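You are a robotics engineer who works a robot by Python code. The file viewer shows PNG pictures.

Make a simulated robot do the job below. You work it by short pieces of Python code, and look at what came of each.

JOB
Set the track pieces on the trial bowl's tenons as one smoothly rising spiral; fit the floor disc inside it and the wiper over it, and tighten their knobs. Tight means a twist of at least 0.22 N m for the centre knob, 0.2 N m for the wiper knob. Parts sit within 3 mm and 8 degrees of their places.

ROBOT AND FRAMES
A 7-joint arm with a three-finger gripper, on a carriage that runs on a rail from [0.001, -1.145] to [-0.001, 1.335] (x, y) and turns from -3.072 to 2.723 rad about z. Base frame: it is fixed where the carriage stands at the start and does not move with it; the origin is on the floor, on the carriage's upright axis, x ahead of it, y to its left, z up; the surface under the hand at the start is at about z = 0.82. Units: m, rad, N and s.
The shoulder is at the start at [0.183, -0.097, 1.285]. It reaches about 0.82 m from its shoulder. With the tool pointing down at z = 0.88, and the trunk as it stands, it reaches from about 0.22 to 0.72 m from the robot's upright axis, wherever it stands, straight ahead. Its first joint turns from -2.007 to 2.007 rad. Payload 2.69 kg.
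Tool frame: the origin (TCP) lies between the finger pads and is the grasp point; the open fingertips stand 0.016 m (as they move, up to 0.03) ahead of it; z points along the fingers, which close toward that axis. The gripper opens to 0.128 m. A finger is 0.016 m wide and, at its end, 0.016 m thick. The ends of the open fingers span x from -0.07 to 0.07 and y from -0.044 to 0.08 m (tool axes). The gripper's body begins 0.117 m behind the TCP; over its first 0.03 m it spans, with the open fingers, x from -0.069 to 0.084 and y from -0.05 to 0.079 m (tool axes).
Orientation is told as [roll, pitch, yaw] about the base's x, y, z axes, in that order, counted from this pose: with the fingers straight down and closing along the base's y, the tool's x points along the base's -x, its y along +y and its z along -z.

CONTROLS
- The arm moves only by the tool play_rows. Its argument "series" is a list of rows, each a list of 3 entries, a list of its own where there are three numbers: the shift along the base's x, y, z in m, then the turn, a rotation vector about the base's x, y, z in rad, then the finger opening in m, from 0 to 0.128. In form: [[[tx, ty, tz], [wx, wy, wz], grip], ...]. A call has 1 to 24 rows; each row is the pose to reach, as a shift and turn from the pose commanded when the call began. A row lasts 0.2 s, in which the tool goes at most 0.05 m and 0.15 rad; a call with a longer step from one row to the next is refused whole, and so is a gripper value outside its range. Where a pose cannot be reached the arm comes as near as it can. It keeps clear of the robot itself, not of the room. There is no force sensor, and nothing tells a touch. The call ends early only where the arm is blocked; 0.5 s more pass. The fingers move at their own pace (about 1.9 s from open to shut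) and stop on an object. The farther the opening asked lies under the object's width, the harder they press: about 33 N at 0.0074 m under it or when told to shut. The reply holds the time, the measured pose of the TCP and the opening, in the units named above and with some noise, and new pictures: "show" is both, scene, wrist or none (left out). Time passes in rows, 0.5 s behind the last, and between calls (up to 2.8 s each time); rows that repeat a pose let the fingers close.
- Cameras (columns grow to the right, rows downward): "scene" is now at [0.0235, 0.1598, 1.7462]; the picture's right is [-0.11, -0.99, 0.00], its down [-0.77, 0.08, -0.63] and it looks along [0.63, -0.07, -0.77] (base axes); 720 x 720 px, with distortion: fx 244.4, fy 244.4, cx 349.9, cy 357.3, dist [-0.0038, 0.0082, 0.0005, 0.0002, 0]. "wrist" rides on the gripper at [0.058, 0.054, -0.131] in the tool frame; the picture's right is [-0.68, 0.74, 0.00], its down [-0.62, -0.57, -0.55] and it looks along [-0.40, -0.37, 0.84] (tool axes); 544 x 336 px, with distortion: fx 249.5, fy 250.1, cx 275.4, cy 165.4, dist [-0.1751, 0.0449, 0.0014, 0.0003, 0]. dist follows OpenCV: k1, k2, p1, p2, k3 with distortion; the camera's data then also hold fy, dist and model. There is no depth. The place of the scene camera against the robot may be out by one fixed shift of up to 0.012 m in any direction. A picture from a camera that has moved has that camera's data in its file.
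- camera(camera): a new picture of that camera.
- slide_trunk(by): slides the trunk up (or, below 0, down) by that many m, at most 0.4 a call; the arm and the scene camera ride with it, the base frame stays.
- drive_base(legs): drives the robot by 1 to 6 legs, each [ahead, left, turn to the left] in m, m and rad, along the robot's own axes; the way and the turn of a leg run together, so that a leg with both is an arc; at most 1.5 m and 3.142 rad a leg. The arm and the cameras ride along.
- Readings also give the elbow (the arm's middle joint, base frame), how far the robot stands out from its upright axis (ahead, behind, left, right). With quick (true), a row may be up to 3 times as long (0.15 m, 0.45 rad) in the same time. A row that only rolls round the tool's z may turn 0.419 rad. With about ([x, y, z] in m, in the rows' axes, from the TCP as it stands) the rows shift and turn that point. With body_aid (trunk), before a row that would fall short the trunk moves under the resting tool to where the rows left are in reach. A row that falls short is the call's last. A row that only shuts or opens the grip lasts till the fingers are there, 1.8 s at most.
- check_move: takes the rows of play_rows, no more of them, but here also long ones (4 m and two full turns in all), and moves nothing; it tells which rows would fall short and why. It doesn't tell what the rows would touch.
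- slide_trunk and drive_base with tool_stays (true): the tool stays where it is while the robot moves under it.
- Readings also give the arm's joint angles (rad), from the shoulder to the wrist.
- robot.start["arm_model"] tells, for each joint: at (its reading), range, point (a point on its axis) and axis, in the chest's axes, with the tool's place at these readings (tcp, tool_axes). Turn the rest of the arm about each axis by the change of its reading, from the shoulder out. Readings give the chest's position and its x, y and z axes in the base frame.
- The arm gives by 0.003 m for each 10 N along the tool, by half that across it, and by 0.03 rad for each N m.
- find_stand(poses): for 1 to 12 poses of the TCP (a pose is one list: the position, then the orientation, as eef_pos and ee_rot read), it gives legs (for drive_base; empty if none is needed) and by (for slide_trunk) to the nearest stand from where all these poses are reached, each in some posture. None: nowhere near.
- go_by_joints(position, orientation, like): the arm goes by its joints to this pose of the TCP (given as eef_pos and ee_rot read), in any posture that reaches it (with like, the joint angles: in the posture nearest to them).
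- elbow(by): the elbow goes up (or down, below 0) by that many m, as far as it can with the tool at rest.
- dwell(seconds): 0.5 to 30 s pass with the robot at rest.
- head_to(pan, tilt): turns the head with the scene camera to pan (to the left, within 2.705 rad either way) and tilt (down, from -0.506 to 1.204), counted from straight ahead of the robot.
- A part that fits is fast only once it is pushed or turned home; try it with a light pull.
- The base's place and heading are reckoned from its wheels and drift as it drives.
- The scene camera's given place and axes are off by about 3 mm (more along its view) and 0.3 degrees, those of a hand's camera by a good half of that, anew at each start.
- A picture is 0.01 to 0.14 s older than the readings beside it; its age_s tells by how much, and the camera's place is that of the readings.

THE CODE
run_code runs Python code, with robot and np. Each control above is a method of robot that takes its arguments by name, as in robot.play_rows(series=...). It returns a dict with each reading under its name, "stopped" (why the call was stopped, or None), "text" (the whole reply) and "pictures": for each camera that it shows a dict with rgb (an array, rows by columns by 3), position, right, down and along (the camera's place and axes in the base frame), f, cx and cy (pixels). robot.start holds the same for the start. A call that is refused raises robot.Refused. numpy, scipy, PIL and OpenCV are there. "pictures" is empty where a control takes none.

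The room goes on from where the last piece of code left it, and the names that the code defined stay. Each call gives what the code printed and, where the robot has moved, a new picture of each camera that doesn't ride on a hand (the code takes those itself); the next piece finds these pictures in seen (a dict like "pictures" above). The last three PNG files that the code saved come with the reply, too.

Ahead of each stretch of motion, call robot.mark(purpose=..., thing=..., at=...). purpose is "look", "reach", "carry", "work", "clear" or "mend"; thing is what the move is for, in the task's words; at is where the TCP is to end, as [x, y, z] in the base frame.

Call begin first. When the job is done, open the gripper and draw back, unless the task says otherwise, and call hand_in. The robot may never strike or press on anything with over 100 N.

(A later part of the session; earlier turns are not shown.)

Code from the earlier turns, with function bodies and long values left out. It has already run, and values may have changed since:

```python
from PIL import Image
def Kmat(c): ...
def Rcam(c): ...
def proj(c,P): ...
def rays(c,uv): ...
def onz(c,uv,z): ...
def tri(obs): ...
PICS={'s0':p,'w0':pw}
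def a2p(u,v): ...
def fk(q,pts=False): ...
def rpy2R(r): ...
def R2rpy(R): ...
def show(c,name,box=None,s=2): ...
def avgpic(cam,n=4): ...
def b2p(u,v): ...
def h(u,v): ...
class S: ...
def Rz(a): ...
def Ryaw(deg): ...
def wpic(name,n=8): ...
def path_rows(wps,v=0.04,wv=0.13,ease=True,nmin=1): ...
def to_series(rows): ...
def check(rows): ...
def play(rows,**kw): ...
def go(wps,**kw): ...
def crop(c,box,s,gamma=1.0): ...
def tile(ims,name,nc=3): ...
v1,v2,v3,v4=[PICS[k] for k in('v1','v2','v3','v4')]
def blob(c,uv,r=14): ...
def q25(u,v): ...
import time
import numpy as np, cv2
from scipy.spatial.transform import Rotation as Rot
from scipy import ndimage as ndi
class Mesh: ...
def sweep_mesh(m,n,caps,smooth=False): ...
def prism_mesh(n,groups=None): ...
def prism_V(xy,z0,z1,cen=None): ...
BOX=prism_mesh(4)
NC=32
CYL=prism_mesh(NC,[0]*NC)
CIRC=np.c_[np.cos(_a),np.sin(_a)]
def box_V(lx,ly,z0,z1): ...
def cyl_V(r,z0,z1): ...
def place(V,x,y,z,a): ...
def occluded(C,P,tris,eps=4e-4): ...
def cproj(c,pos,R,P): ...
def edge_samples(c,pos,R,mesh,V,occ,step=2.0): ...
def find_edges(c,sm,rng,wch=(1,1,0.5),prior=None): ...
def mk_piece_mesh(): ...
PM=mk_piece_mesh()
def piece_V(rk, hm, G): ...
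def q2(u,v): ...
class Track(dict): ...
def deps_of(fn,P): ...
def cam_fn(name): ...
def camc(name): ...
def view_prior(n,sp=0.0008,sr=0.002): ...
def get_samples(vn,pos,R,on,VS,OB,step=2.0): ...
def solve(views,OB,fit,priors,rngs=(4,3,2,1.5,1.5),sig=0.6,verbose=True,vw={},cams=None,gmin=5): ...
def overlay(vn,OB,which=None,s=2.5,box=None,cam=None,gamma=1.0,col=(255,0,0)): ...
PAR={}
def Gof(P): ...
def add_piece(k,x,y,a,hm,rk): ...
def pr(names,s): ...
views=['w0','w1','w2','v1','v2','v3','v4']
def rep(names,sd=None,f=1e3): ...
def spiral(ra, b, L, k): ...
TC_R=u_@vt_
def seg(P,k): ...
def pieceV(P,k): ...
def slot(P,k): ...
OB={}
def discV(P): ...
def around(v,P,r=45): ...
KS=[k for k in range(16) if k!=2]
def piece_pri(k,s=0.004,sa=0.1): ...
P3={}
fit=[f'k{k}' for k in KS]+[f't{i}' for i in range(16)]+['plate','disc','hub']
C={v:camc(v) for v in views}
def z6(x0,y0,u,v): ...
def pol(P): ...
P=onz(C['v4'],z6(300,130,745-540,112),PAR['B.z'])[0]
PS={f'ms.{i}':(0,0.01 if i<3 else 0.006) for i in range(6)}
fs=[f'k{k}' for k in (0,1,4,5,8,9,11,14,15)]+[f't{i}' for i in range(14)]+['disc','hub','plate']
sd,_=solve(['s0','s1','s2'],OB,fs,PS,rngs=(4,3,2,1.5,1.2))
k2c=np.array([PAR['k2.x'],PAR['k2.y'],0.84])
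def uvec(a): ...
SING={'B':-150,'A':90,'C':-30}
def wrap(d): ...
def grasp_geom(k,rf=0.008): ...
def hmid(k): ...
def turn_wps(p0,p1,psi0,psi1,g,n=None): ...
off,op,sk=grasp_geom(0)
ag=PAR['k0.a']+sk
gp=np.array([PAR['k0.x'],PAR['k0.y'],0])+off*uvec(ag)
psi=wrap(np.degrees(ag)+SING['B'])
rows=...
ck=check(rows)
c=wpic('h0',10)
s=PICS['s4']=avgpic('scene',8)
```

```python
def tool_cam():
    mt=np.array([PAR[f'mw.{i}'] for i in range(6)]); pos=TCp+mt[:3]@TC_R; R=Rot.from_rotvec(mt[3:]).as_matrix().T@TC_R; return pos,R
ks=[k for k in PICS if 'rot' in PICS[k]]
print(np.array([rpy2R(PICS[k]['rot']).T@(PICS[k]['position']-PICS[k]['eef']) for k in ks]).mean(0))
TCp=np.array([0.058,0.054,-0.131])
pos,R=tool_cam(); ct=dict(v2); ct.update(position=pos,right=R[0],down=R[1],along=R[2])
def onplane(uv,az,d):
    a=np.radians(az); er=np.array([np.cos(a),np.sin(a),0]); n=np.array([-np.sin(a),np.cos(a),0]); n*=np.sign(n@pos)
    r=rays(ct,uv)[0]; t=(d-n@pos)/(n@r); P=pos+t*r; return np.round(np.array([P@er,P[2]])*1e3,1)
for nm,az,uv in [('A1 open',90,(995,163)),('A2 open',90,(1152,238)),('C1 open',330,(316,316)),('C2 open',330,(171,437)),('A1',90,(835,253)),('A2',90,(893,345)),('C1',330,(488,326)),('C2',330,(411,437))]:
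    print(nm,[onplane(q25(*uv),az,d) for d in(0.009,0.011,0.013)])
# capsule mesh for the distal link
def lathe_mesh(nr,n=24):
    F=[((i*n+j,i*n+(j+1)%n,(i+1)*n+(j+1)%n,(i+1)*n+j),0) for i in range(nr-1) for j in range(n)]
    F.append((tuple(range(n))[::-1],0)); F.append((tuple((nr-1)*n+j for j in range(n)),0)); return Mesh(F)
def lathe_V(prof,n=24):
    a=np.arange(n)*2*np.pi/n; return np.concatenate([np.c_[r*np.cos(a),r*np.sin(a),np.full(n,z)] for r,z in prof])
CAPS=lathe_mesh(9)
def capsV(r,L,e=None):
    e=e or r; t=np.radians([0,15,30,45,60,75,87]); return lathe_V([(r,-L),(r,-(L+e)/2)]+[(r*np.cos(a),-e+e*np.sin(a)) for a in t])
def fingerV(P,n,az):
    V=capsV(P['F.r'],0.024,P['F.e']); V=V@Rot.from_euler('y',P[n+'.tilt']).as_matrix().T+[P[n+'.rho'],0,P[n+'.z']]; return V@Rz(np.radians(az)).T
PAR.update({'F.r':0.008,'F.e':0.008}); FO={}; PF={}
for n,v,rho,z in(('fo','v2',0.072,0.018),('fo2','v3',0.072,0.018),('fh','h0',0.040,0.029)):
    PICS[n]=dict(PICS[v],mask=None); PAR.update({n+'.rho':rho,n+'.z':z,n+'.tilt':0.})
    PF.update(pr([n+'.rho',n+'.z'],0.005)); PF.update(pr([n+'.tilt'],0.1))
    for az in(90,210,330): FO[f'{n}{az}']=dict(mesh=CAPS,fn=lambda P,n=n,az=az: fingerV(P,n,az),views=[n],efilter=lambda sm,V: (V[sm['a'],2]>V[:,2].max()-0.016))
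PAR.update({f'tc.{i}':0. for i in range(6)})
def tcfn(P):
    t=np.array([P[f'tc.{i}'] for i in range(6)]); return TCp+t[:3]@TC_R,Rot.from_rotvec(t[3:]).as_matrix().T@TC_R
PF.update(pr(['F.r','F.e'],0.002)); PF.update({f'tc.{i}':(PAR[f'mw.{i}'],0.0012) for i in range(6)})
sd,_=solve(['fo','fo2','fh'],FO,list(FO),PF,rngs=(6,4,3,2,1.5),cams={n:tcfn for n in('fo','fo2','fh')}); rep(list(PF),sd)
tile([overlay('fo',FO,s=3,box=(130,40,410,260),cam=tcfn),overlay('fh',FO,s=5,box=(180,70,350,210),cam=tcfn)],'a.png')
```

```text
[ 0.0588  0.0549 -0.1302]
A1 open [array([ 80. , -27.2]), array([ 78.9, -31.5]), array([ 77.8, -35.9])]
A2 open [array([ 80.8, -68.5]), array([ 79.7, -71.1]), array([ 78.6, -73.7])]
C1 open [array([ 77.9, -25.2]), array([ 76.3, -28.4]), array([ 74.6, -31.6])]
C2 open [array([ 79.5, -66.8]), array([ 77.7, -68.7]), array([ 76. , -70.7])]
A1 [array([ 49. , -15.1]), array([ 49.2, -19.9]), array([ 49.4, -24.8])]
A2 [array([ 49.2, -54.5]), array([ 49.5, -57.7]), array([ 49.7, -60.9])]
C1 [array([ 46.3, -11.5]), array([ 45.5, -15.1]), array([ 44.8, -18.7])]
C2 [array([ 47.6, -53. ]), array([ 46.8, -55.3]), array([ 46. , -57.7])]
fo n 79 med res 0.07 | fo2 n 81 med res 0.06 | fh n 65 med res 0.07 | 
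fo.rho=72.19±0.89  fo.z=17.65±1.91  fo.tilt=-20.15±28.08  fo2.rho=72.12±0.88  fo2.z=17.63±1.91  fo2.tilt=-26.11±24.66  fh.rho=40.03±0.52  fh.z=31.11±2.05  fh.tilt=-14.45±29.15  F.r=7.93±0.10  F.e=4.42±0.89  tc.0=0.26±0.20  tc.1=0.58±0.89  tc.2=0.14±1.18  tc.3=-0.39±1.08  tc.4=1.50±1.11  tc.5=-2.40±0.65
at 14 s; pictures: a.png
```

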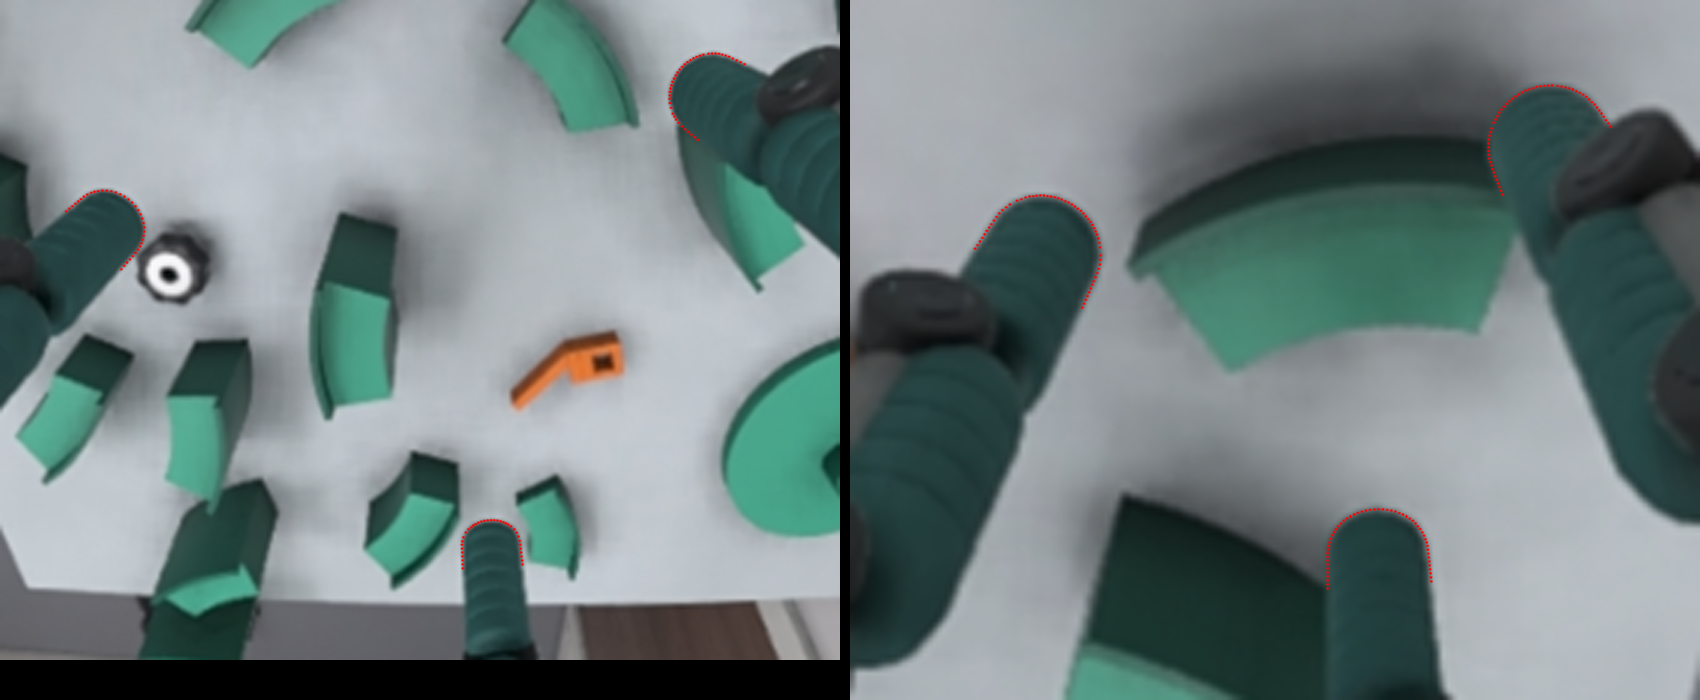

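```python
def tipz(op):
    rho=op/2+0.008; return 0.030-(0.06-np.sqrt(0.06**2-(rho-0.0335)**2))
def finger_parts(op):
    rho=op/2+0.008; zt=tipz(op); parts=[]
    parts.append(capsV(0.008,0.045,0.005)+[rho,0,zt])
    parts.append(lathe_V([(0.0095,-0.045),(0.010,-0.085),(0.006,-0.091)])+[rho+0.001,0,zt])
    ring=lambda r,hw: np.concatenate([np.c_[r*CIRC[:,0],np.full(NC,s*hw),r*CIRC[:,1]] for s in(-1,1)])
    c1=ring(0.0075,0.0105)+[rho+0.008,0,zt-0.0455]; c2=ring(0.009,0.011)+[rho+0.008,0,zt-0.086]
    parts+=[c1,c2,np.r_[ring(0.006,0.007)+[rho+0.008,0,zt-0.0455],ring(0.006,0.007)+[rho+0.008,0,zt-0.086]]]
    a=np.array([rho+0.007,0,zt-0.088]); b=np.array([0.040,0,-0.118]); d=(b-a)/np.linalg.norm(b-a); e=np.cross(d,[0,1,0])
    for f0,f1 in((0,.25),(.25,.5),(.5,.75),(.75,1)):
        parts.append(np.concatenate([a+(b-a)*f+0.0098*(CIRC[:,:1]*e+CIRC[:,1:]*np.array([0,1,0])) for f in(f0,f1)]))
    return [[V@Rz(np.radians(az)).T for V in parts] for az in(90,210,330)]
def finger_mask(op,which=(0,1,2),skip_tip=(),dil=2):
    pos,R=tcfn(PAR); m=np.zeros((336,544),np.uint8)
    for i,ps in enumerate(finger_parts(op)):
        if i not in which: continue
        for j,V in enumerate(ps):
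            if j==0 and i in skip_tip: continue
            q=(V-pos)@R.T; ok=(q[:,2]>0.01)&(np.hypot(q[:,0],q[:,1])<1.7*q[:,2])
            if ok.sum()<3: continue
            u=cproj(v2,pos,R,V[ok]); cv2.fillConvexPoly(m,cv2.convexHull(u.round().astype(np.int32)),1)
    return ndi.binary_dilation(m>0,iterations=dil)
def tint(c,m):
    o=c['rgb'].copy(); o[m]=o[m]//2+np.array([100,0,0],np.uint8); return o
c=PICS['h0']; c['mask']=finger_mask(c['open'])
PAR['k2.a']=np.radians(88); PAR['k2.y']=0.178
sd,_=solve(['s0','s1','s2'],OB,['k2'],piece_pri(2,0.01,0.3),rngs=(2.5,2,1.5,1.2)); rep(['k2.x','k2.y','k2.a'],sd)
sd,_=solve(['h0'],OB,[f'k{k}' for k in KS],view_prior('h0'),rngs=(5,3,2,1.5)); rep([f'h0.{i}' for i in range(6)],sd)
views.append('h0'); P3.update(view_prior('h0'))
sd,stt=solve(views,OB,fit,P3,rngs=(2,1.5,1.5))
rep([k for k in P3 if k[0] in 'GTBzSDb' or k[:2] in('mw','h0','k0')],sd)
Image.fromarray(overlay('h0',OB)).save('a.png'); tile([tint(c,c['mask']),tint(v2,finger_mask(0.128))],'b.png')
tile([overlay(s,OB,None,s=12,box=around(s,k2c,20)) for s in('s0','s1','s2')],'c.png')
```

```text
s0 n 17 med res 0.1 | s1 n 14 med res 0.28 | s2 n 18 med res 0.25 | 
k2.x=457.43±0.81  k2.y=181.87±0.63  k2.a=1225.92±34.98
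h0 n 1109 med res 0.15 | 
h0.0=0.07±0.11  h0.1=0.97±0.13  h0.2=-0.59±0.13  h0.3=0.27±0.42  h0.4=-1.24±0.45  h0.5=-0.79±0.29
w0 n 428 med res 0.11 | w1 n 574 med res 0.13 | w2 n 677 med res 0.1 | v1 n 989 med res 0.1 | v2 n 1479 med res 0.11 | v3 n 1414 med res 0.11 | v4 n 1546 med res 0.12 | h0 n 1113 med res 0.11 | 
k0.x=635.67±0.65  k0.y=-195.81±0.50  k0.a=168.79±3.90  T.l=21.52±0.19  T.w=7.78±0.12  T.h=5.44±0.37  B.x=466.04±0.76  B.y=331.49±0.73  B.z=898.63±1.50  B.R=154.87±0.27  G.w=29.62±0.06  G.lh=8.82±0.09  G.rise=4.22±0.01  G.h0=11.88±0.12  G.d=0.40±0.40  G.gap=1.37±0.26  G.lt=3.58±0.06  S.ra=67.90±0.14  S.p=30.97±0.09  S.L=59.92±0.10  D.x=807.43±0.64  D.y=-140.63±0.60  D.r=52.12±0.14  D.h=11.80±0.22  D.hr=13.91±0.13  D.hh=33.41±0.29  S.a0=2443.67±3.48  D.a=1225.02±5.47  zt=819.49±1.50  bias=-151.48±13.89  mw.0=0.68±0.58  mw.1=0.56±0.91  mw.2=0.24±1.30  mw.3=-0.88±0.83  mw.4=1.57±1.11  mw.5=-1.70±1.35  h0.0=0.02±0.66  h0.1=0.34±0.66  h0.2=-0.50±0.43  h0.3=0.33±0.94  h0.4=-1.08±0.95  h0.5=-0.52±0.83
at 14 s; pictures: a.png, b.png, c.png
```

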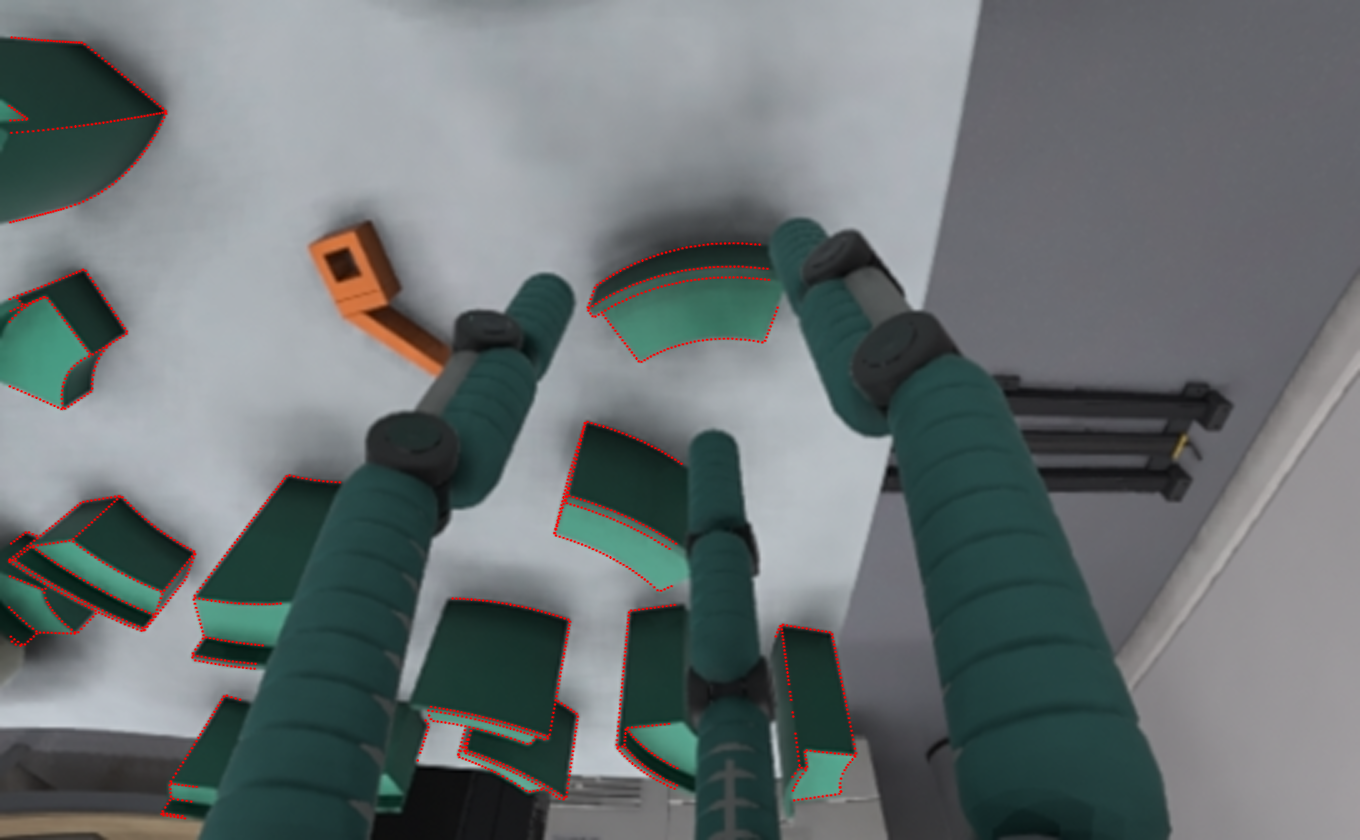

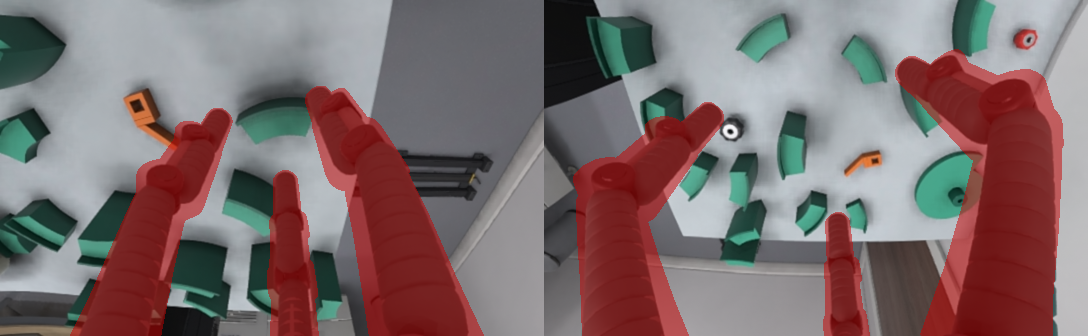

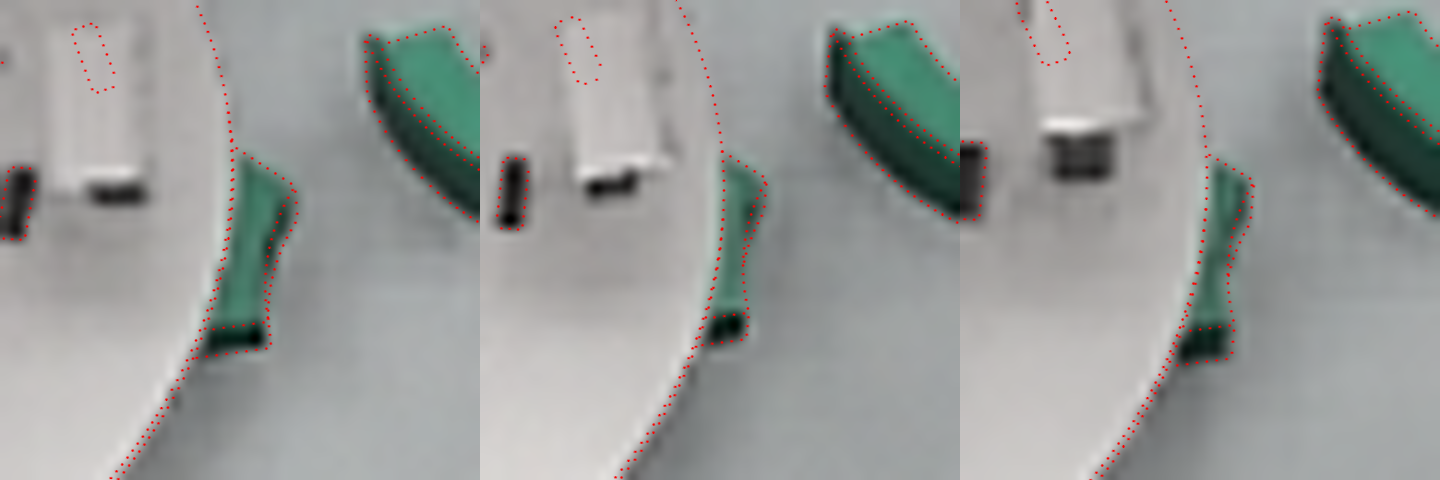

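```python
def tool_pose(vn):
    pos,R=cam_fn(vn)(PAR); tp,tR=tcfn(PAR); Rt=R.T@tR; return pos-Rt@tp,Rt
def arm_err(vn,pr_=True):
    P,Rt=tool_pose(vn); c=PICS[vn]; e=P-c['cpos']; er=Rot.from_matrix(Rt@c['cR'].T).as_rotvec(degrees=True)
    if pr_: print(vn,'true-cmd mm',np.round(e*1e3,2),'deg',np.round(er,2),' eef-true',np.round((c['eef']-P)*1e3,1))
    return e,er
for v in('w2','v1','v2','v3','v4','h0'): arm_err(v)
def std_grasp(k,sing,shift=0.0):
    off,op,sk=grasp_geom(k); rk=seg(PAR,k)[3]; d=shift/rk   # shift>0: toward the high end
    loc=np.array([(rk+off+sk*shift)*np.cos(-d)-rk,(rk+off+sk*shift)*np.sin(-d),0]); a=PAR[f'k{k}.a']
    zt_=max(0.003 if k==0 else 0.0075,hmid(k)-0.021)
    gp=np.array([PAR[f'k{k}.x'],PAR[f'k{k}.y'],PAR['zt']+zt_+0.0305])+Rz(a)@loc
    return gp,wrap(np.degrees(a+sk-d)+SING[sing])
gp,psi=std_grasp(0,'B'); print(gp,psi)
rows=path_rows([(gp,Ryaw(psi),0.064)],v=0.02)+[(gp,Ryaw(psi),0.032)]
print(check(rows)['text'])
play(rows); S.psi=psi
c=wpic('g0',10); c['mask']=finger_mask(c['open']); show(c,'a.png',s=2.5)
```

```text
w2 true-cmd mm [ 0.82  1.29 -0.92] deg [ 0.05 -0.05 -0.01]  eef-true [-0.2 -0.2  1.4]
v1 true-cmd mm [ 1.43  1.24 -1.31] deg [ 0.02  0.25 -0.01]  eef-true [ 0.1 -1.2  1.4]
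v2 true-cmd mm [ 1.13  1.28 -1.41] deg [-0.03  0.14  0.2 ]  eef-true [-2.5 -0.4  0.9]
v3 true-cmd mm [0.66 2.64 0.57] deg [-0.12  0.11  0.21]  eef-true [-0.8 -2.3  0.6]
v4 true-cmd mm [ 1.93  0.52 -2.29] deg [-0.12  0.15  0.17]  eef-true [-1.3 -1.3  0.9]
h0 true-cmd mm [ 0.17 -0.24 -1.08] deg [ 0.12 -0.06  0.03]  eef-true [-1.1 -2.   0.5]
[ 0.641  -0.1949  0.853 ] -136.29467978835888
every row is in reach
t 16.5 pos [0.6413, -0.1949, 0.8529] err mm [ 0.3 -0.  -0.1] rot err deg [ 0.1 -0.   0.1] open 0.0397 q [0.312, 0.213, 1.232, 0.902, -0.323, 1.185, 1.525] chest z 1.1654
at 17 s; pictures: scene, a.png
```

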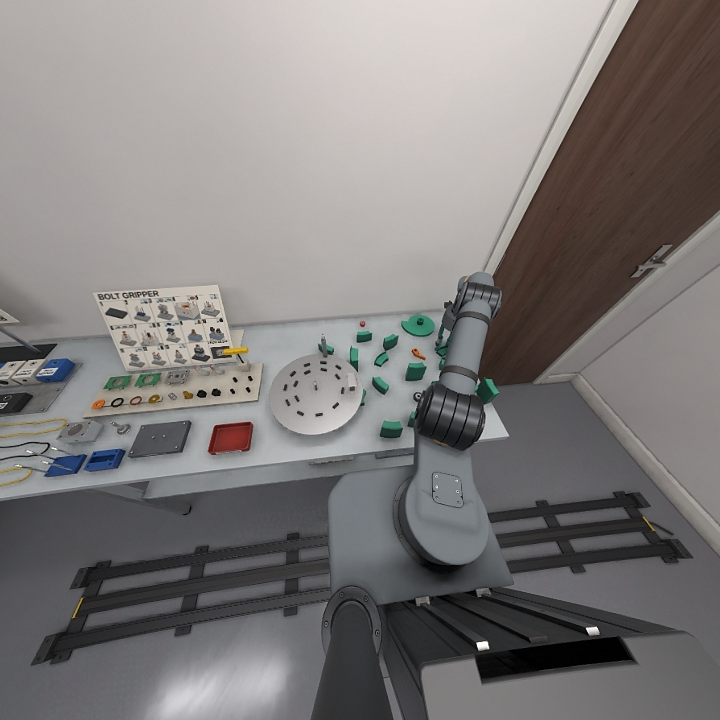

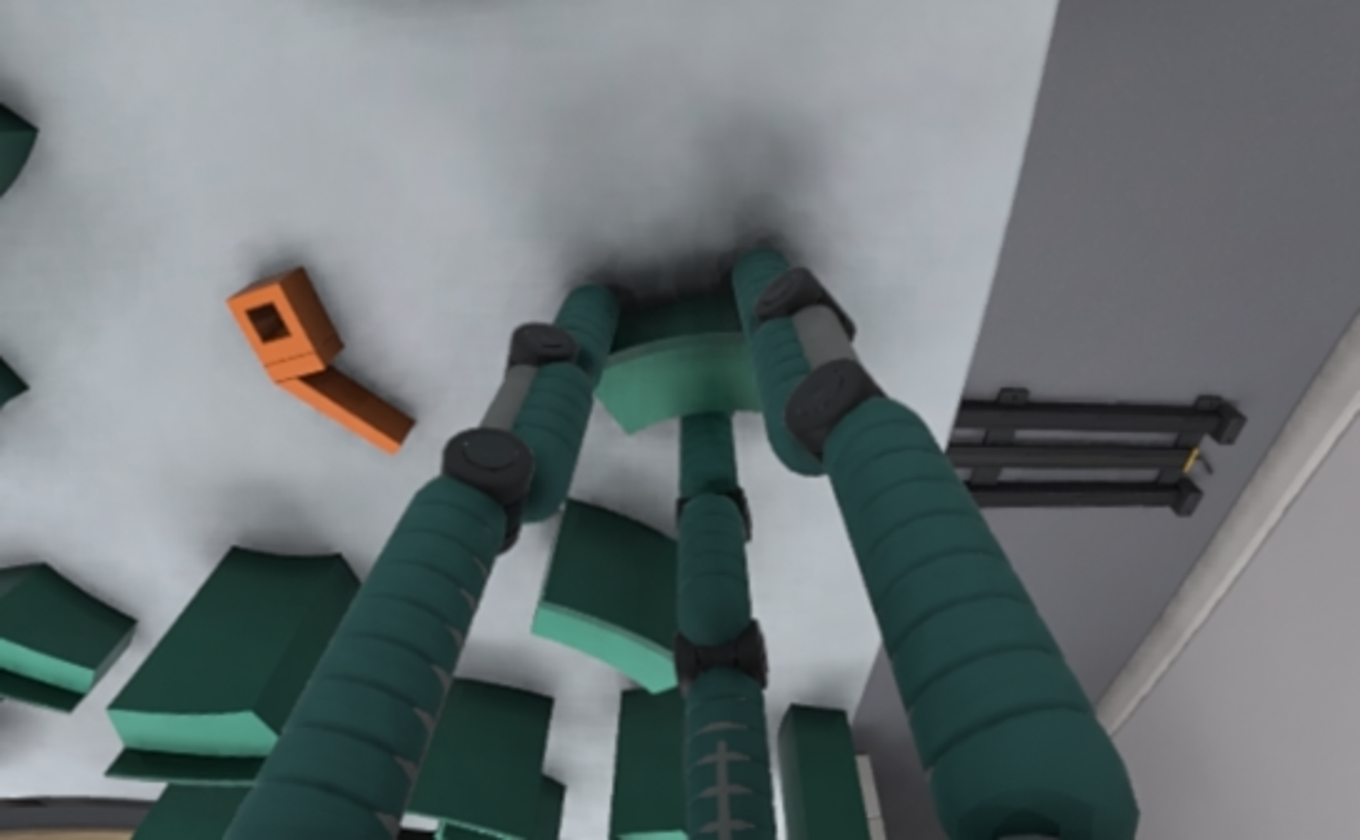

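```python
def finger_parts(op):
    rho=op/2+0.008; zt=tipz(op)+0.001; parts=[]
    parts.append(capsV(0.008,0.043,0.0045)+[rho,0,zt])
    parts.append(lathe_V([(0.006,-0.043),(0.008,-0.048),(0.0083,-0.078),(0.005,-0.084)])+[rho+0.0005,0,zt])
    ring=lambda r,hw: np.concatenate([np.c_[r*CIRC[:,0],np.full(NC,s*hw),r*CIRC[:,1]] for s in(-1,1)])
    c1=ring(0.0075,0.0095)+[rho+0.008,0,zt-0.0445]; c2=ring(0.008,0.0105)+[rho+0.008,0,zt-0.086]
    parts+=[c1,c2,np.r_[ring(0.005,0.005)+[rho+0.008,0,zt-0.0455],ring(0.005,0.005)+[rho+0.008,0,zt-0.086]]]
    a=np.array([rho+0.008,0,zt-0.092]); b=np.array([0.0415,0,-0.118]); d=(b-a)/np.linalg.norm(b-a); e=np.cross(d,[0,1,0])
    for f0,f1 in((0,.25),(.25,.5),(.5,.75),(.75,1)):
        parts.append(np.concatenate([a+(b-a)*f+0.0088*(CIRC[:,:1]*e+CIRC[:,1:]*np.array([0,1,0])) for f in(f0,f1)]))
    return [[V@Rz(np.radians(az)).T for V in parts] for az in(90,210,330)]
c=PICS['g0']; c['mask']=finger_mask(c['open'],skip_tip=(1,),dil=2)
Pg=dict(view_prior('g0')); Pg.update(piece_pri(0,0.003,0.05))
sd,stt=solve(['g0'],OB,[f'k{k}' for k in KS],Pg,rngs=(4,3,2,1.5)); rep(list(Pg),sd); print(stt[('g0','k0')]); arm_err('g0')
tile([overlay('g0',OB,s=7,box=(210,80,340,200),gamma=0.7),crop(tint(c,c['mask']),(210,80,340,200),7)],'a.png')
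show(tint(c,c['mask']),'b.png')
```

```text
g0 n 708 med res 0.1 | 
g0.0=-0.35±0.15  g0.1=0.07±0.18  g0.2=-0.13±0.12  g0.3=-0.58±0.43  g0.4=0.50±0.57  g0.5=0.83±0.53  k0.x=636.05±0.13  k0.y=-195.85±0.24  k0.a=158.68±9.01
(70, 0.171731383085993, 44.16866470491809, 97.29999999999998)
g0 true-cmd mm [ 0.53  0.54 -0.73] deg [ 0.08 -0.08  0.11]  eef-true [-0.3 -0.5  0.6]
at 17 s; pictures: a.png, b.png
```

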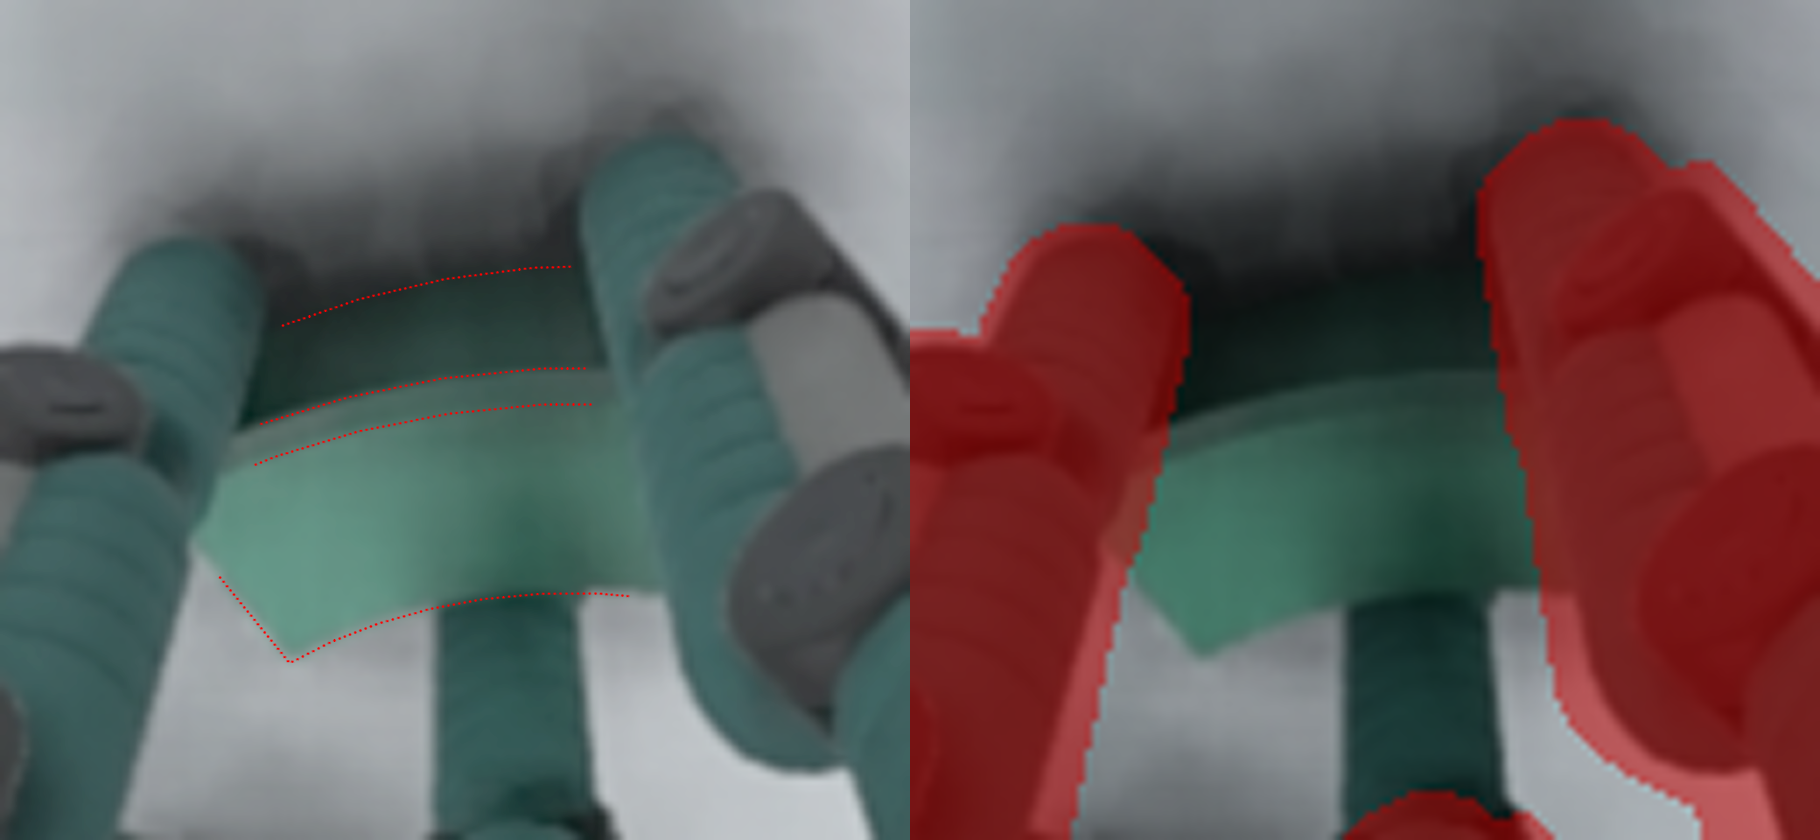

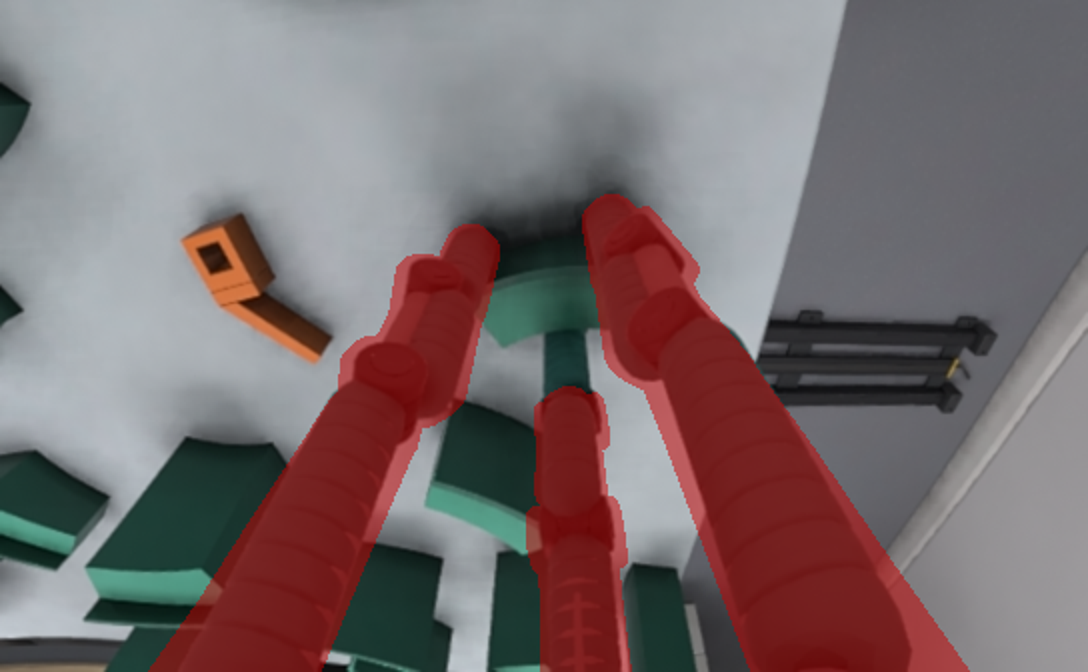

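```python
lib3=r'''
from scipy.spatial import cKDTree
def surf_pts(mesh,V,d=0.002):
    out=[]
    for t in V[mesh.T]:
        l=[np.linalg.norm(t[1]-t[2]),np.linalg.norm(t[0]-t[2]),np.linalg.norm(t[0]-t[1])]; i=int(np.argmin(l)); A,B,C_=t[i],t[(i+1)%3],t[(i+2)%3]
        n=max(1,int(np.ceil(max(l)/d)))
        for f in np.linspace(0,1,n+1):
            m=max(1,int(np.ceil(l[i]*f/d))); g=np.linspace(0,1,m+1)[:,None]; out.append(A+(B-A)*f*(1-g)+(C_-A)*f*g)
    P=np.concatenate(out); _,i=np.unique(np.round(P/(d*0.6)).astype(int),axis=0,return_index=True); return P[i]
_cache={}
def obstacles(skip=()):
    P=[];L=[]
    for o in OB:
        if o in skip or OB[o].get('views') is not None: continue
        V=OB[o]['fn'](PAR); key=np.round(V,4).tobytes()
        if o not in _cache or _cache[o][0]!=key: _cache[o]=(key,surf_pts(OB[o]['mesh'],V,0.004 if o in('plate','disc','drum') else 0.002))
        P.append(_cache[o][1]); L+=[o]*len(P[-1])
    return cKDTree(np.concatenate(P)),np.array(L)
def hand_spheres(op):
    rho=op/2+0.008; zt=tipz(op)+0.001; s=[(rho,0,zt-z,0.008) for z in np.arange(0.007,0.082,0.004)]
    s+=[(rho+0.008+dx,dy,zt-z,0.0065) for z in(0.0445,0.086) for dy in(-0.0055,0.0055) for dx in(-0.003,0.003)]
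    s+=[(rho+0.008,0,zt-z,0.007) for z in np.arange(0.04,0.095,0.006)]
    s+=[((rho+0.008)*(1-f)+0.0415*f,0,(zt-0.088)*(1-f)-0.118*f,0.009) for f in np.linspace(0,1,10)]
    s=np.array(s); out=[np.c_[s[:,:3]@Rz(np.radians(az)).T,s[:,3]] for az in(90,210,330)]
    out.append(np.array([(r*np.cos(a),r*np.sin(a),-0.129,0.012) for r in(0.02,0.04) for a in np.arange(16)*np.pi/8]+[(0.058,0.054,-0.140,0.024)]))
    return np.concatenate(out)
def clearance(pos,R,op,ob,held=None):
    s=hand_spheres(op); W=s[:,:3]@R.T+pos; d,i=ob[0].query(W,distance_upper_bound=0.08); d=d-s[:,3]; j=d.argmin()
    res=[(d[j],'hand-'+(ob[1][i[j]] if np.isfinite(d[j]) else ''))]
    if held is not None:
        d,i=ob[0].query(held@R.T+pos,distance_upper_bound=0.06); j=d.argmin(); res.append((d[j],'held-'+(ob[1][i[j]] if np.isfinite(d[j]) else '')))
    return min(res)
def trap(t,t0,n,ra=1.5):
    """0..1 over n rows from t0, with ramps of ra rows"""
    u=np.clip(t-t0,0,n); ra=min(ra,n/2); v=1/(n-ra)
    return np.where(u<ra,v*u*u/2/ra,np.where(u>n-ra,1-v*(n-u)**2/2/ra,v*(u-ra/2)))
def Rpt(psi,tilt): return Rot.from_rotvec(tilt).as_matrix()@Ryaw(psi)
def arc_path(p1,psi1,tilt1,zc,t1,lead,via=None,vmax=0.044,vdown=0.036):
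    p0=S.pos; p1=np.array(p1,float); tilt0=Rot.from_matrix(S.R@Ryaw(S.psi).T).as_rotvec(); tilt1=np.array(tilt1,float)
    mid=(p0[:2]+p1[:2])/2; ctl=mid if via is None else 2*np.array(via)-mid
    s=np.linspace(0,1,60)[:,None]; B=(1-s)**2*p0[:2]+2*s*(1-s)*ctl+s*s*p1[:2]; cl=np.r_[0,np.cumsum(np.linalg.norm(np.diff(B,axis=0),axis=1))]+1e-9*s[:,0]
    nl=max(cl[-1]/vmax,np.hypot(np.radians(abs(psi1-S.psi)),np.linalg.norm(tilt1-tilt0))/0.142,0.5)+1.5
    nu=abs(zc-p0[2])/0.04+1.2; nd=abs(zc-p1[2])/vdown+1.8
    T=max(t1+nl+lead,nu+nd-1); td=T-nd
    def at(t,lag=0):
        f=trap(t-lag,t1,nl); xy=np.stack([np.interp(f*cl[-1],cl,B[:,i]) for i in(0,1)],1)
        z=p0[2]+(zc-p0[2])*trap(t,0,nu,1.2)+(p1[2]-zc)*trap(t,td,nd,1.8)
        return np.c_[xy,z],[Rpt(S.psi+(psi1-S.psi)*x,tilt0+(tilt1-tilt0)*x) for x in f]
    n=int(np.ceil(T-1e-6))
    while True:
        P,Rs=at(np.arange(n+1)/n*T)
        if np.linalg.norm(np.diff(P,axis=0),axis=1).max()<0.0495: break
        n+=1
    return P[1:],Rs[1:],at,T
def plan_arc(p1,psi1,g,ob,held=None,tilt1=(0,0,0),via=None,marg=0.018,zmin=0,opchk=None,verbose=True):
    p1=np.array(p1,float); op=opchk or g
    c0=clearance(S.pos,S.R,op,ob,held); c1=clearance(p1,Rpt(psi1,np.array(tilt1,float)),op,ob,held)
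    # least clearance on the straight way up from each end
    up0=min(clearance(S.pos+[0,0,z],S.R,op,ob,held) for z in np.arange(0,0.12,0.006)); up1=min(clearance(p1+[0,0,z],Rpt(psi1,np.array(tilt1,float)),op,ob,held) for z in np.arange(0,0.12,0.006))
    cand=[]
    for zc in np.arange(max(S.pos[2],p1[2],zmin),1.2,0.015):
        for t1 in(0,1,2,3,4):
            for lead in(0,1,2,3,4,5):
                P,Rs,at,T=arc_path(p1,psi1,tilt1,zc,t1,lead,via); cand.append((len(P)+T*0.1+zc*25,zc,t1,lead))
    for _,zc,t1,lead in sorted(cand):
        P,Rs,at,T=arc_path(p1,psi1,tilt1,zc,t1,lead,via); ok=True; tt=np.arange(0.25,T+0.01,0.25); tt=np.r_[tt[::4],tt]
        for lag in(0.6,-0.3):
            Q,RR=at(tt,lag)
            for q,R in zip(Q,RR):
                d0=np.linalg.norm(q[:2]-S.pos[:2])+0.03*np.linalg.norm(R-S.R); d1=np.linalg.norm(q[:2]-p1[:2])+0.03*np.linalg.norm(R-Rs[-1])
                need=min(marg,0.85*up0[0]-0.0003+0.6*d0,0.85*up1[0]-0.0003+0.6*d1)
                if clearance(q,R,op,ob,held)[0]<need: ok=False; break
            if not ok: break
        if ok:
            if verbose: print('plan: rows',len(P),'zc',round(zc,3),'t1',t1,'lead',lead,'start clr',round(up0[0]*1e3,1),up0[1],'end clr',round(up1[0]*1e3,1),up1[1])
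            return [(q,R,g) for q,R in zip(P,Rs)]
    raise RuntimeError(f'no path {up0} {up1}')
'''
open('vlib3.py','w').write(lib3); exec(lib3)
# fixed parts of the bowl (bowl frame: angle, radius)
PAR.update({'P.x':0.6079,'P.y':0.2954,'P.r':0.008,'P.h1':0.094,'P.h2':0.108,'P.h3':0.125,'P.sq':0.009,'P.a':np.radians(-14.4),'P.sr':0.003,'U.r':0.004,'U.h':0.048})
OB['post']=dict(mesh=CYL,fn=lambda P: place(cyl_V(P['P.r'],0,P['P.h1']),P['P.x'],P['P.y'],P['B.z'],0),w=0.5)
OB['neck']=dict(mesh=BOX,fn=lambda P: place(box_V(P['P.sq'],P['P.sq'],P['P.h1'],P['P.h2']),P['P.x'],P['P.y'],P['B.z'],P['P.a']))
OB['pstud']=dict(mesh=CYL,fn=lambda P: place(cyl_V(P['P.sr'],P['P.h2'],P['P.h3']),P['P.x'],P['P.y'],P['B.z'],0))
OB['stud']=dict(mesh=CYL,fn=lambda P: place(cyl_V(P['U.r'],0,P['U.h']),P['B.x'],P['B.y'],P['B.z'],0))
PAR.update({'C.r0':0.1037,'C.r1':0.1337,'C.l':0.0505,'C.t0':0.001,'C.h':0.078,'C.lh':0.009,'C.th':0.004})
def chute(P,r0,r1,t0,t1,z0,z1):
    a=P['S.a0']-seg(P,15)[1]; return place(box_V(r1-r0,t1-t0,z0,z1)+[(r0+r1)/2,-(t0+t1)/2,0],P['B.x'],P['B.y'],P['B.z'],a)
OB['chute']=dict(mesh=BOX,fn=lambda P: chute(P,P['C.r0'],P['C.r1'],P['C.t0'],P['C.t0']+P['C.l'],P['C.h']-P['C.th'],P['C.h']))
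OB['chlip']=dict(mesh=BOX,fn=lambda P: chute(P,P['C.r1']-0.003,P['C.r1'],P['C.t0'],P['C.t0']+P['C.l'],P['C.h'],P['C.h']+P['C.lh']))
OB['pillar']=dict(mesh=BOX,fn=lambda P: chute(P,0.111,0.126,0.015,0.021,0,P['C.h']-P['C.th']))
C={v:camc(v) for v in views+['g0']}
kb,_=tri([(C['v1'],q25(465,67)),(C['v2'],q25(465,328)),(C['v3'],q25(519,466))]); print('centre knob top',kb,_)
kr,_=tri([(C['v2'],q25(1213,99)),(C['v4'],q25(1046,520))]); print('red knob top',kr,_)
wh,_=tri([(C['v2'],q25(828,401)),(C['h0'],q25(341,263)),(C['g0'],q25(267,323))]); print('wiper hole top',wh,_)
PAR.update({'KB.x':kb[0],'KB.y':kb[1],'KB.r':0.017,'KB.h':kb[2]-PAR['zt'],'KR.x':kr[0],'KR.y':kr[1],'KR.r':0.012,'KR.h':kr[2]-PAR['zt']})
for n in('KB','KR'): OB[n]=dict(mesh=CYL,fn=lambda P,n=n: place(cyl_V(P[n+'.r'],0,P[n+'.h']),P[n+'.x'],P[n+'.y'],P['zt'],0))
def wpt(a,b): return tri([(C['h0'],q25(*a)),(C['g0'],q25(*b))][:2])
zt_w=wh[2]
for uv in[(228,299),(283,277),(326,366),(272,380),(292,388),(395,454),(401,445)]: print(uv,onz(C['g0'],q25(*uv),zt_w)[0]-wh)
tile([overlay('v4',OB,s=6,box=(300,130,390,220)),overlay('v4',OB,s=6,box=(180,100,270,190)),overlay('v4',OB,s=6,box=(180,170,270,260)),overlay('v3',OB,s=6,box=(115,25,205,115)),overlay('v1',OB,s=9,box=(155,0,215,60)),overlay('v2',OB,s=9,box=(450,10,510,70))],'a.png')
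```

```text
centre knob top [ 0.4335 -0.0233  0.8404] [array([-0.1, -0.1]), array([0.2, 0.2]), array([-0.1, -0.1])]
red knob top [0.8337 0.12   0.838 ] [array([-0.5, -0.1]), array([0.3, 0.1])]
wiper hole top [ 0.6498 -0.0742  0.8331] [array([-0.,  0.]), array([0. , 0.4]), array([-0.1, -0.5])]
(228, 299) [0.0073 0.0104 0.    ]
(283, 277) [ 0.0134 -0.0096  0.    ]
(326, 366) [-0.0144 -0.015   0.    ]
(272, 380) [-0.0193  0.005   0.    ]
(292, 388) [-0.0221 -0.0011  0.    ]
(395, 454) [-0.0459 -0.0294  0.    ]
(401, 445) [-0.0423 -0.0323  0.    ]
at 17 s; pictures: a.png
```

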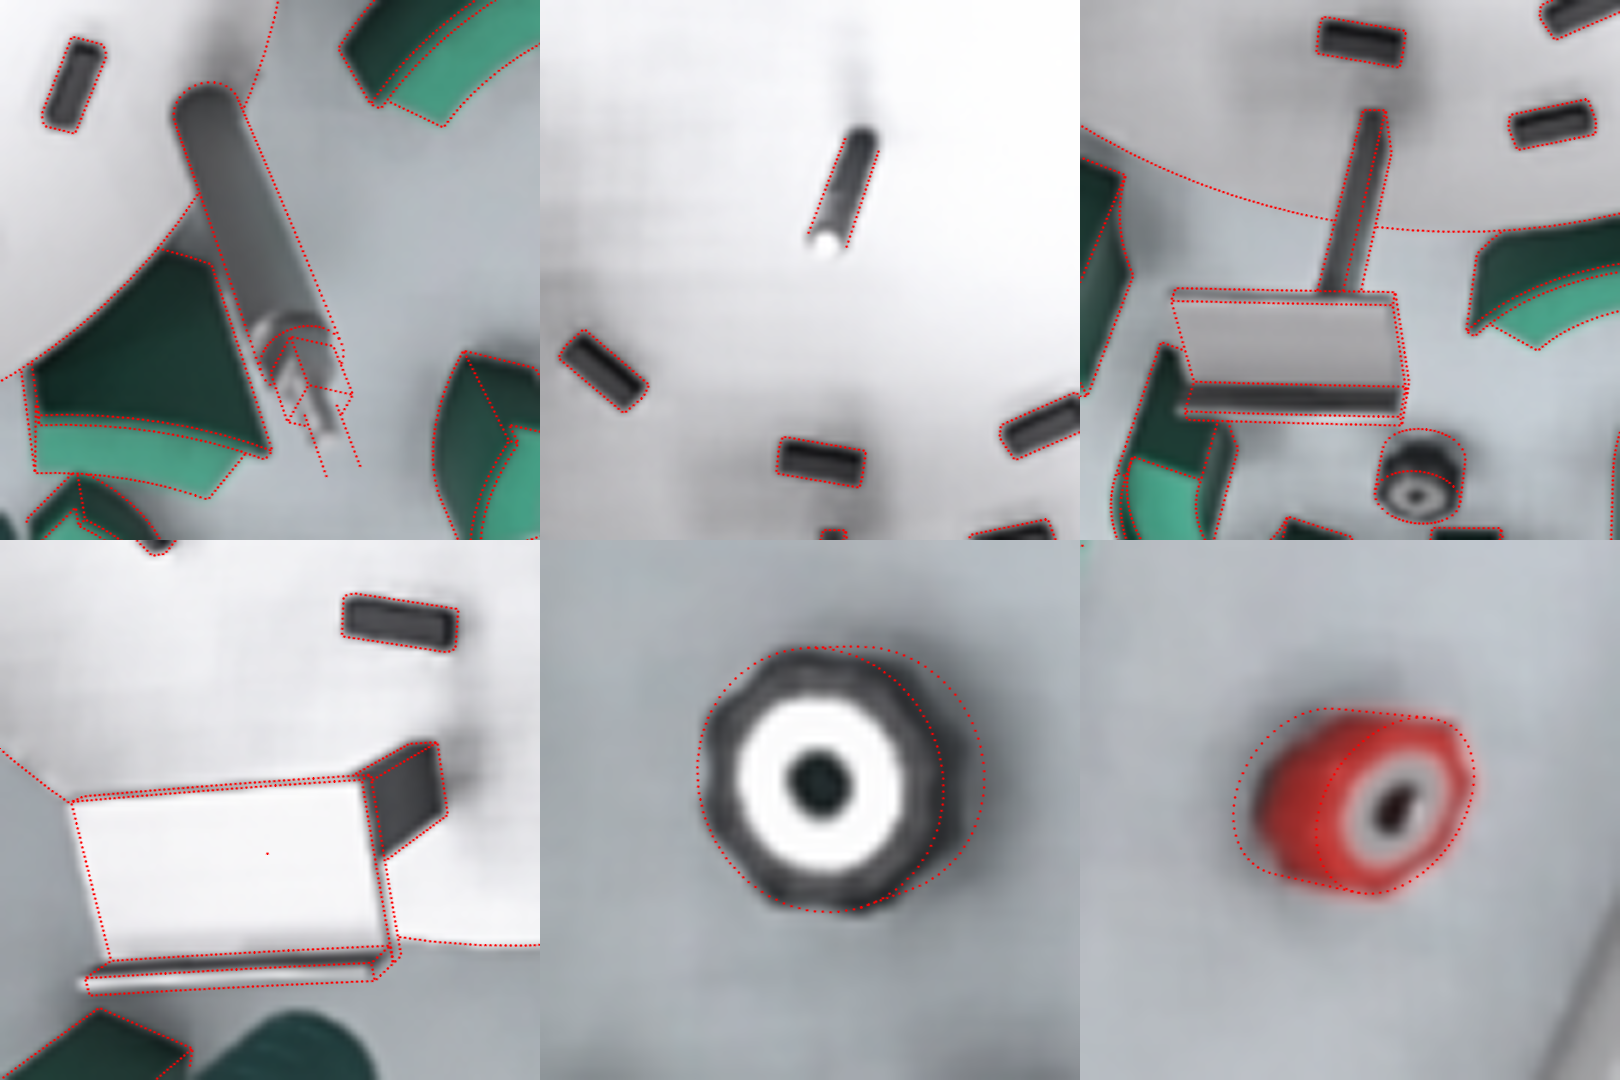

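```python
PAR.update({'P.h1':0.091,'P.h2':0.103,'P.h3':0.120,'C.h':0.077,'C.lh':0.008})
PAR.update({'W.x':wh[0],'W.y':wh[1],'W.a':np.radians(191.3),'W.h':0.0135,'W.hw':0.0104,'W.b':0.0105,'W.f':0.0175,'W.ba':np.radians(40),'W.bl':0.040,'W.bt':0.0045,'W.bx':0.018,'W.by':-0.003,'W.hole':0.0095})
def wblock(P): return box_V(P['W.b']+P['W.f'],2*P['W.hw'],0,P['W.h'])+[(P['W.f']-P['W.b'])/2,0,0]
def wblade(P): return place(box_V(P['W.bl'],P['W.bt'],0,P['W.h'])+[P['W.bl']/2,0,0],P['W.bx'],P['W.by'],0,P['W.ba'])
OB['wblock']=dict(mesh=BOX,fn=lambda P: place(wblock(P),P['W.x'],P['W.y'],P['zt'],P['W.a']))
OB['wblade']=dict(mesh=BOX,fn=lambda P: place(wblade(P),P['W.x'],P['W.y'],P['zt'],P['W.a']))
lib4=r'''
PLACED=[]
def on_table(): return [k for k in range(16) if k not in PLACED and f'k{k}' in OB]
def fit_objs(): return [f'k{k}' for k in range(16) if f'k{k}' in OB]+[f't{i}' for i in range(16) if i not in PLACED]+[o for o in('plate','disc','hub') if o in OB]
def set_held(k,vn):
    P,Rt=tool_pose(vn); n=f'k{k}'; S.k=k
    S.Hp=Rt.T@(np.array([PAR[n+'.x'],PAR[n+'.y'],PAR['zt']])-P); S.HR=Rt.T@Rz(PAR[n+'.a']); S.Hp0,S.HR0=S.Hp.copy(),S.HR.copy()
    S.V=pieceV(PAR,k); S.pts=surf_pts(PM,S.V,0.004); del OB[n]
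def held_pts(): return S.pts@S.HR.T+S.Hp
def fit_held(vn,sp=(0.0006,0.0006,0.0003),sr=(0.008,0.008,0.02),rngs=(3,2,1.5,1.5),draw=False):
    for i in range(6): PAR[f'H.{i}']=0.
    Hp,HR=S.Hp.copy(),S.HR.copy(); piv=np.array([0,0,max(0.008,hmid(S.k)-0.012)])
    def pose(P):
        t=np.array([P[f'H.{i}'] for i in range(6)]); dR=Rot.from_rotvec(t[3:]).as_matrix(); return Hp+HR@(t[:3]+piv-dR@piv),HR@dR
    def fn(P): p_,R_=pose(P); return S.V@R_.T+p_
    HO={'held':dict(mesh=PM,fn=fn)}; pri={f'H.{i}':(0,(list(sp)+list(sr))[i]) for i in range(6)}
    sd,st_=solve([vn],HO,['held'],pri,rngs=rngs,cams={vn:tcfn},verbose=False,gmin=2,sig=0.45)
    S.Hp,S.HR=pose(PAR); s=st_[(vn,'held')]
    print('in hand: shift mm',np.round([PAR[f'H.{i}']*1e3 for i in range(3)],2),'turn deg',np.round(np.degrees([PAR[f'H.{i}'] for i in range(3,6)]),2),'sd',np.round([sd[f'H.{i}']*1e3 for i in range(3)],2),np.round(np.degrees([sd[f'H.{i}'] for i in range(3,6)]),2),'n',s[0],'res',round(s[1],2))
def put_held(vn):
    P,Rt=tool_pose(vn); W=(S.V@S.HR.T+S.Hp)@Rt.T+P; OB['held']=dict(mesh=PM,fn=lambda P_,W=W: W,views=[vn])
def loc_cam(vn,objs=None,extra={},rngs=(5,3,2,1.5),held=False,sp=0.001):
    pri=dict(view_prior(vn,sp)); pri.update(extra)
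    if held: put_held(vn)
    sd,st_=solve([vn],OB,objs or fit_objs(),pri,rngs=rngs,verbose=False); s=list(st_.values()); n=sum(x[0] for x in s)
    print(vn,'cam n',n,'res',round(sum(x[0]*x[1] for x in s)/max(n,1),2),'sd mm',np.round([sd[f'{vn}.{i}']*1e3 for i in range(3)],2),end=' ; ')
    if held: put_held(vn)
    arm_err(vn); return sd,st_
def slot_pose(k):
    x,y,z,a=slot(PAR,k); return np.array([x,y,z]),Rz(a)
def piece_err(vn,k):
    P,Rt=tool_pose(vn); sp,sR=slot_pose(k); e=sR.T@(P+Rt@S.Hp-sp); er=Rot.from_matrix(sR.T@Rt@S.HR).as_rotvec(degrees=True)
    print('piece vs slot (out, ccw, up) mm',np.round(e*1e3,2),'deg',np.round(er,2)); return e,er
def tool_for(k,d=(0,0,0)):
    sp,sR=slot_pose(k); R=sR@S.HR.T; return sp+sR@np.array(d)-R@S.Hp,R
def split_R(R,near):
    r=R2rpy(R); psi=np.degrees(r[2]); psi=near+wrap(psi-near); return psi,Rot.from_matrix(R@Ryaw(psi).T).as_rotvec()
def cmd_for(vn,P,R):
    # command that brings the tool to the true pose P,R, given the error seen in picture vn
    Pt,Rt=tool_pose(vn); c=PICS[vn]; return P-(Pt-c['cpos']),R@Rt.T@c['cR']
def hpic(name,sing,n=10):
    c=wpic(name,n); c['mask']=finger_mask(c['open'],skip_tip=(1,) if sing=='B' else ()); return c
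'''
open('vlib4.py','w').write(lib4); exec(lib4)
set_held(0,'g0'); print(S.Hp)
P,R=tool_for(0,(0,0,0.011)); psi,tilt=split_R(R,-34); print(P,psi,np.degrees(tilt))
ob=obstacles(); 
Pf,Rf=tool_for(0); obn=obstacles(skip=('plate','t0')); print('seated clr',clearance(Pf,Rf,0.04,obn),clearance(Pf,Rf,0.054,obn))
t0=time.time(); rows=plan_arc(P,psi,0.032,ob,held_pts(),tilt,via=(0.53,0.12),opchk=0.04); print(time.time()-t0)
print(check(rows)['text']); print(np.array([r[0] for r in rows]).round(3).T)
```

```text
[-0.0051 -0.0027  0.0328]
[0.4329 0.3996 0.9424] -29.782612053829524 [0.0541 0.096  0.    ]
seated clr (np.float64(0.0033738105745623123), 'hand-t9') (np.float64(0.004334788399410469), 'hand-t8')
plan: rows 22 zc 1.047 t1 4 lead 2 start clr 33.9 hand-k6 end clr 5.6 held-t0
39.16291165351868
every row is in reach
[[ 0.641  0.641  0.641  0.641  0.637  0.623  0.609  0.594  0.58   0.565  0.551  0.536  0.522  0.508  0.493  0.479  0.465  0.45   0.437  0.433  0.433  0.433]
 [-0.195 -0.195 -0.195 -0.195 -0.182 -0.145 -0.104 -0.063 -0.022  0.019  0.061  0.102  0.143  0.184  0.225  0.267  0.308  0.349  0.386  0.4    0.4    0.4  ]
 [ 0.869  0.908  0.948  0.988  1.027  1.047  1.047  1.047  1.047  1.047  1.047  1.047  1.047  1.047  1.047  1.047  1.047  1.042  1.017  0.981  0.952  0.942]]
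at 17 s; pictures: scene
```

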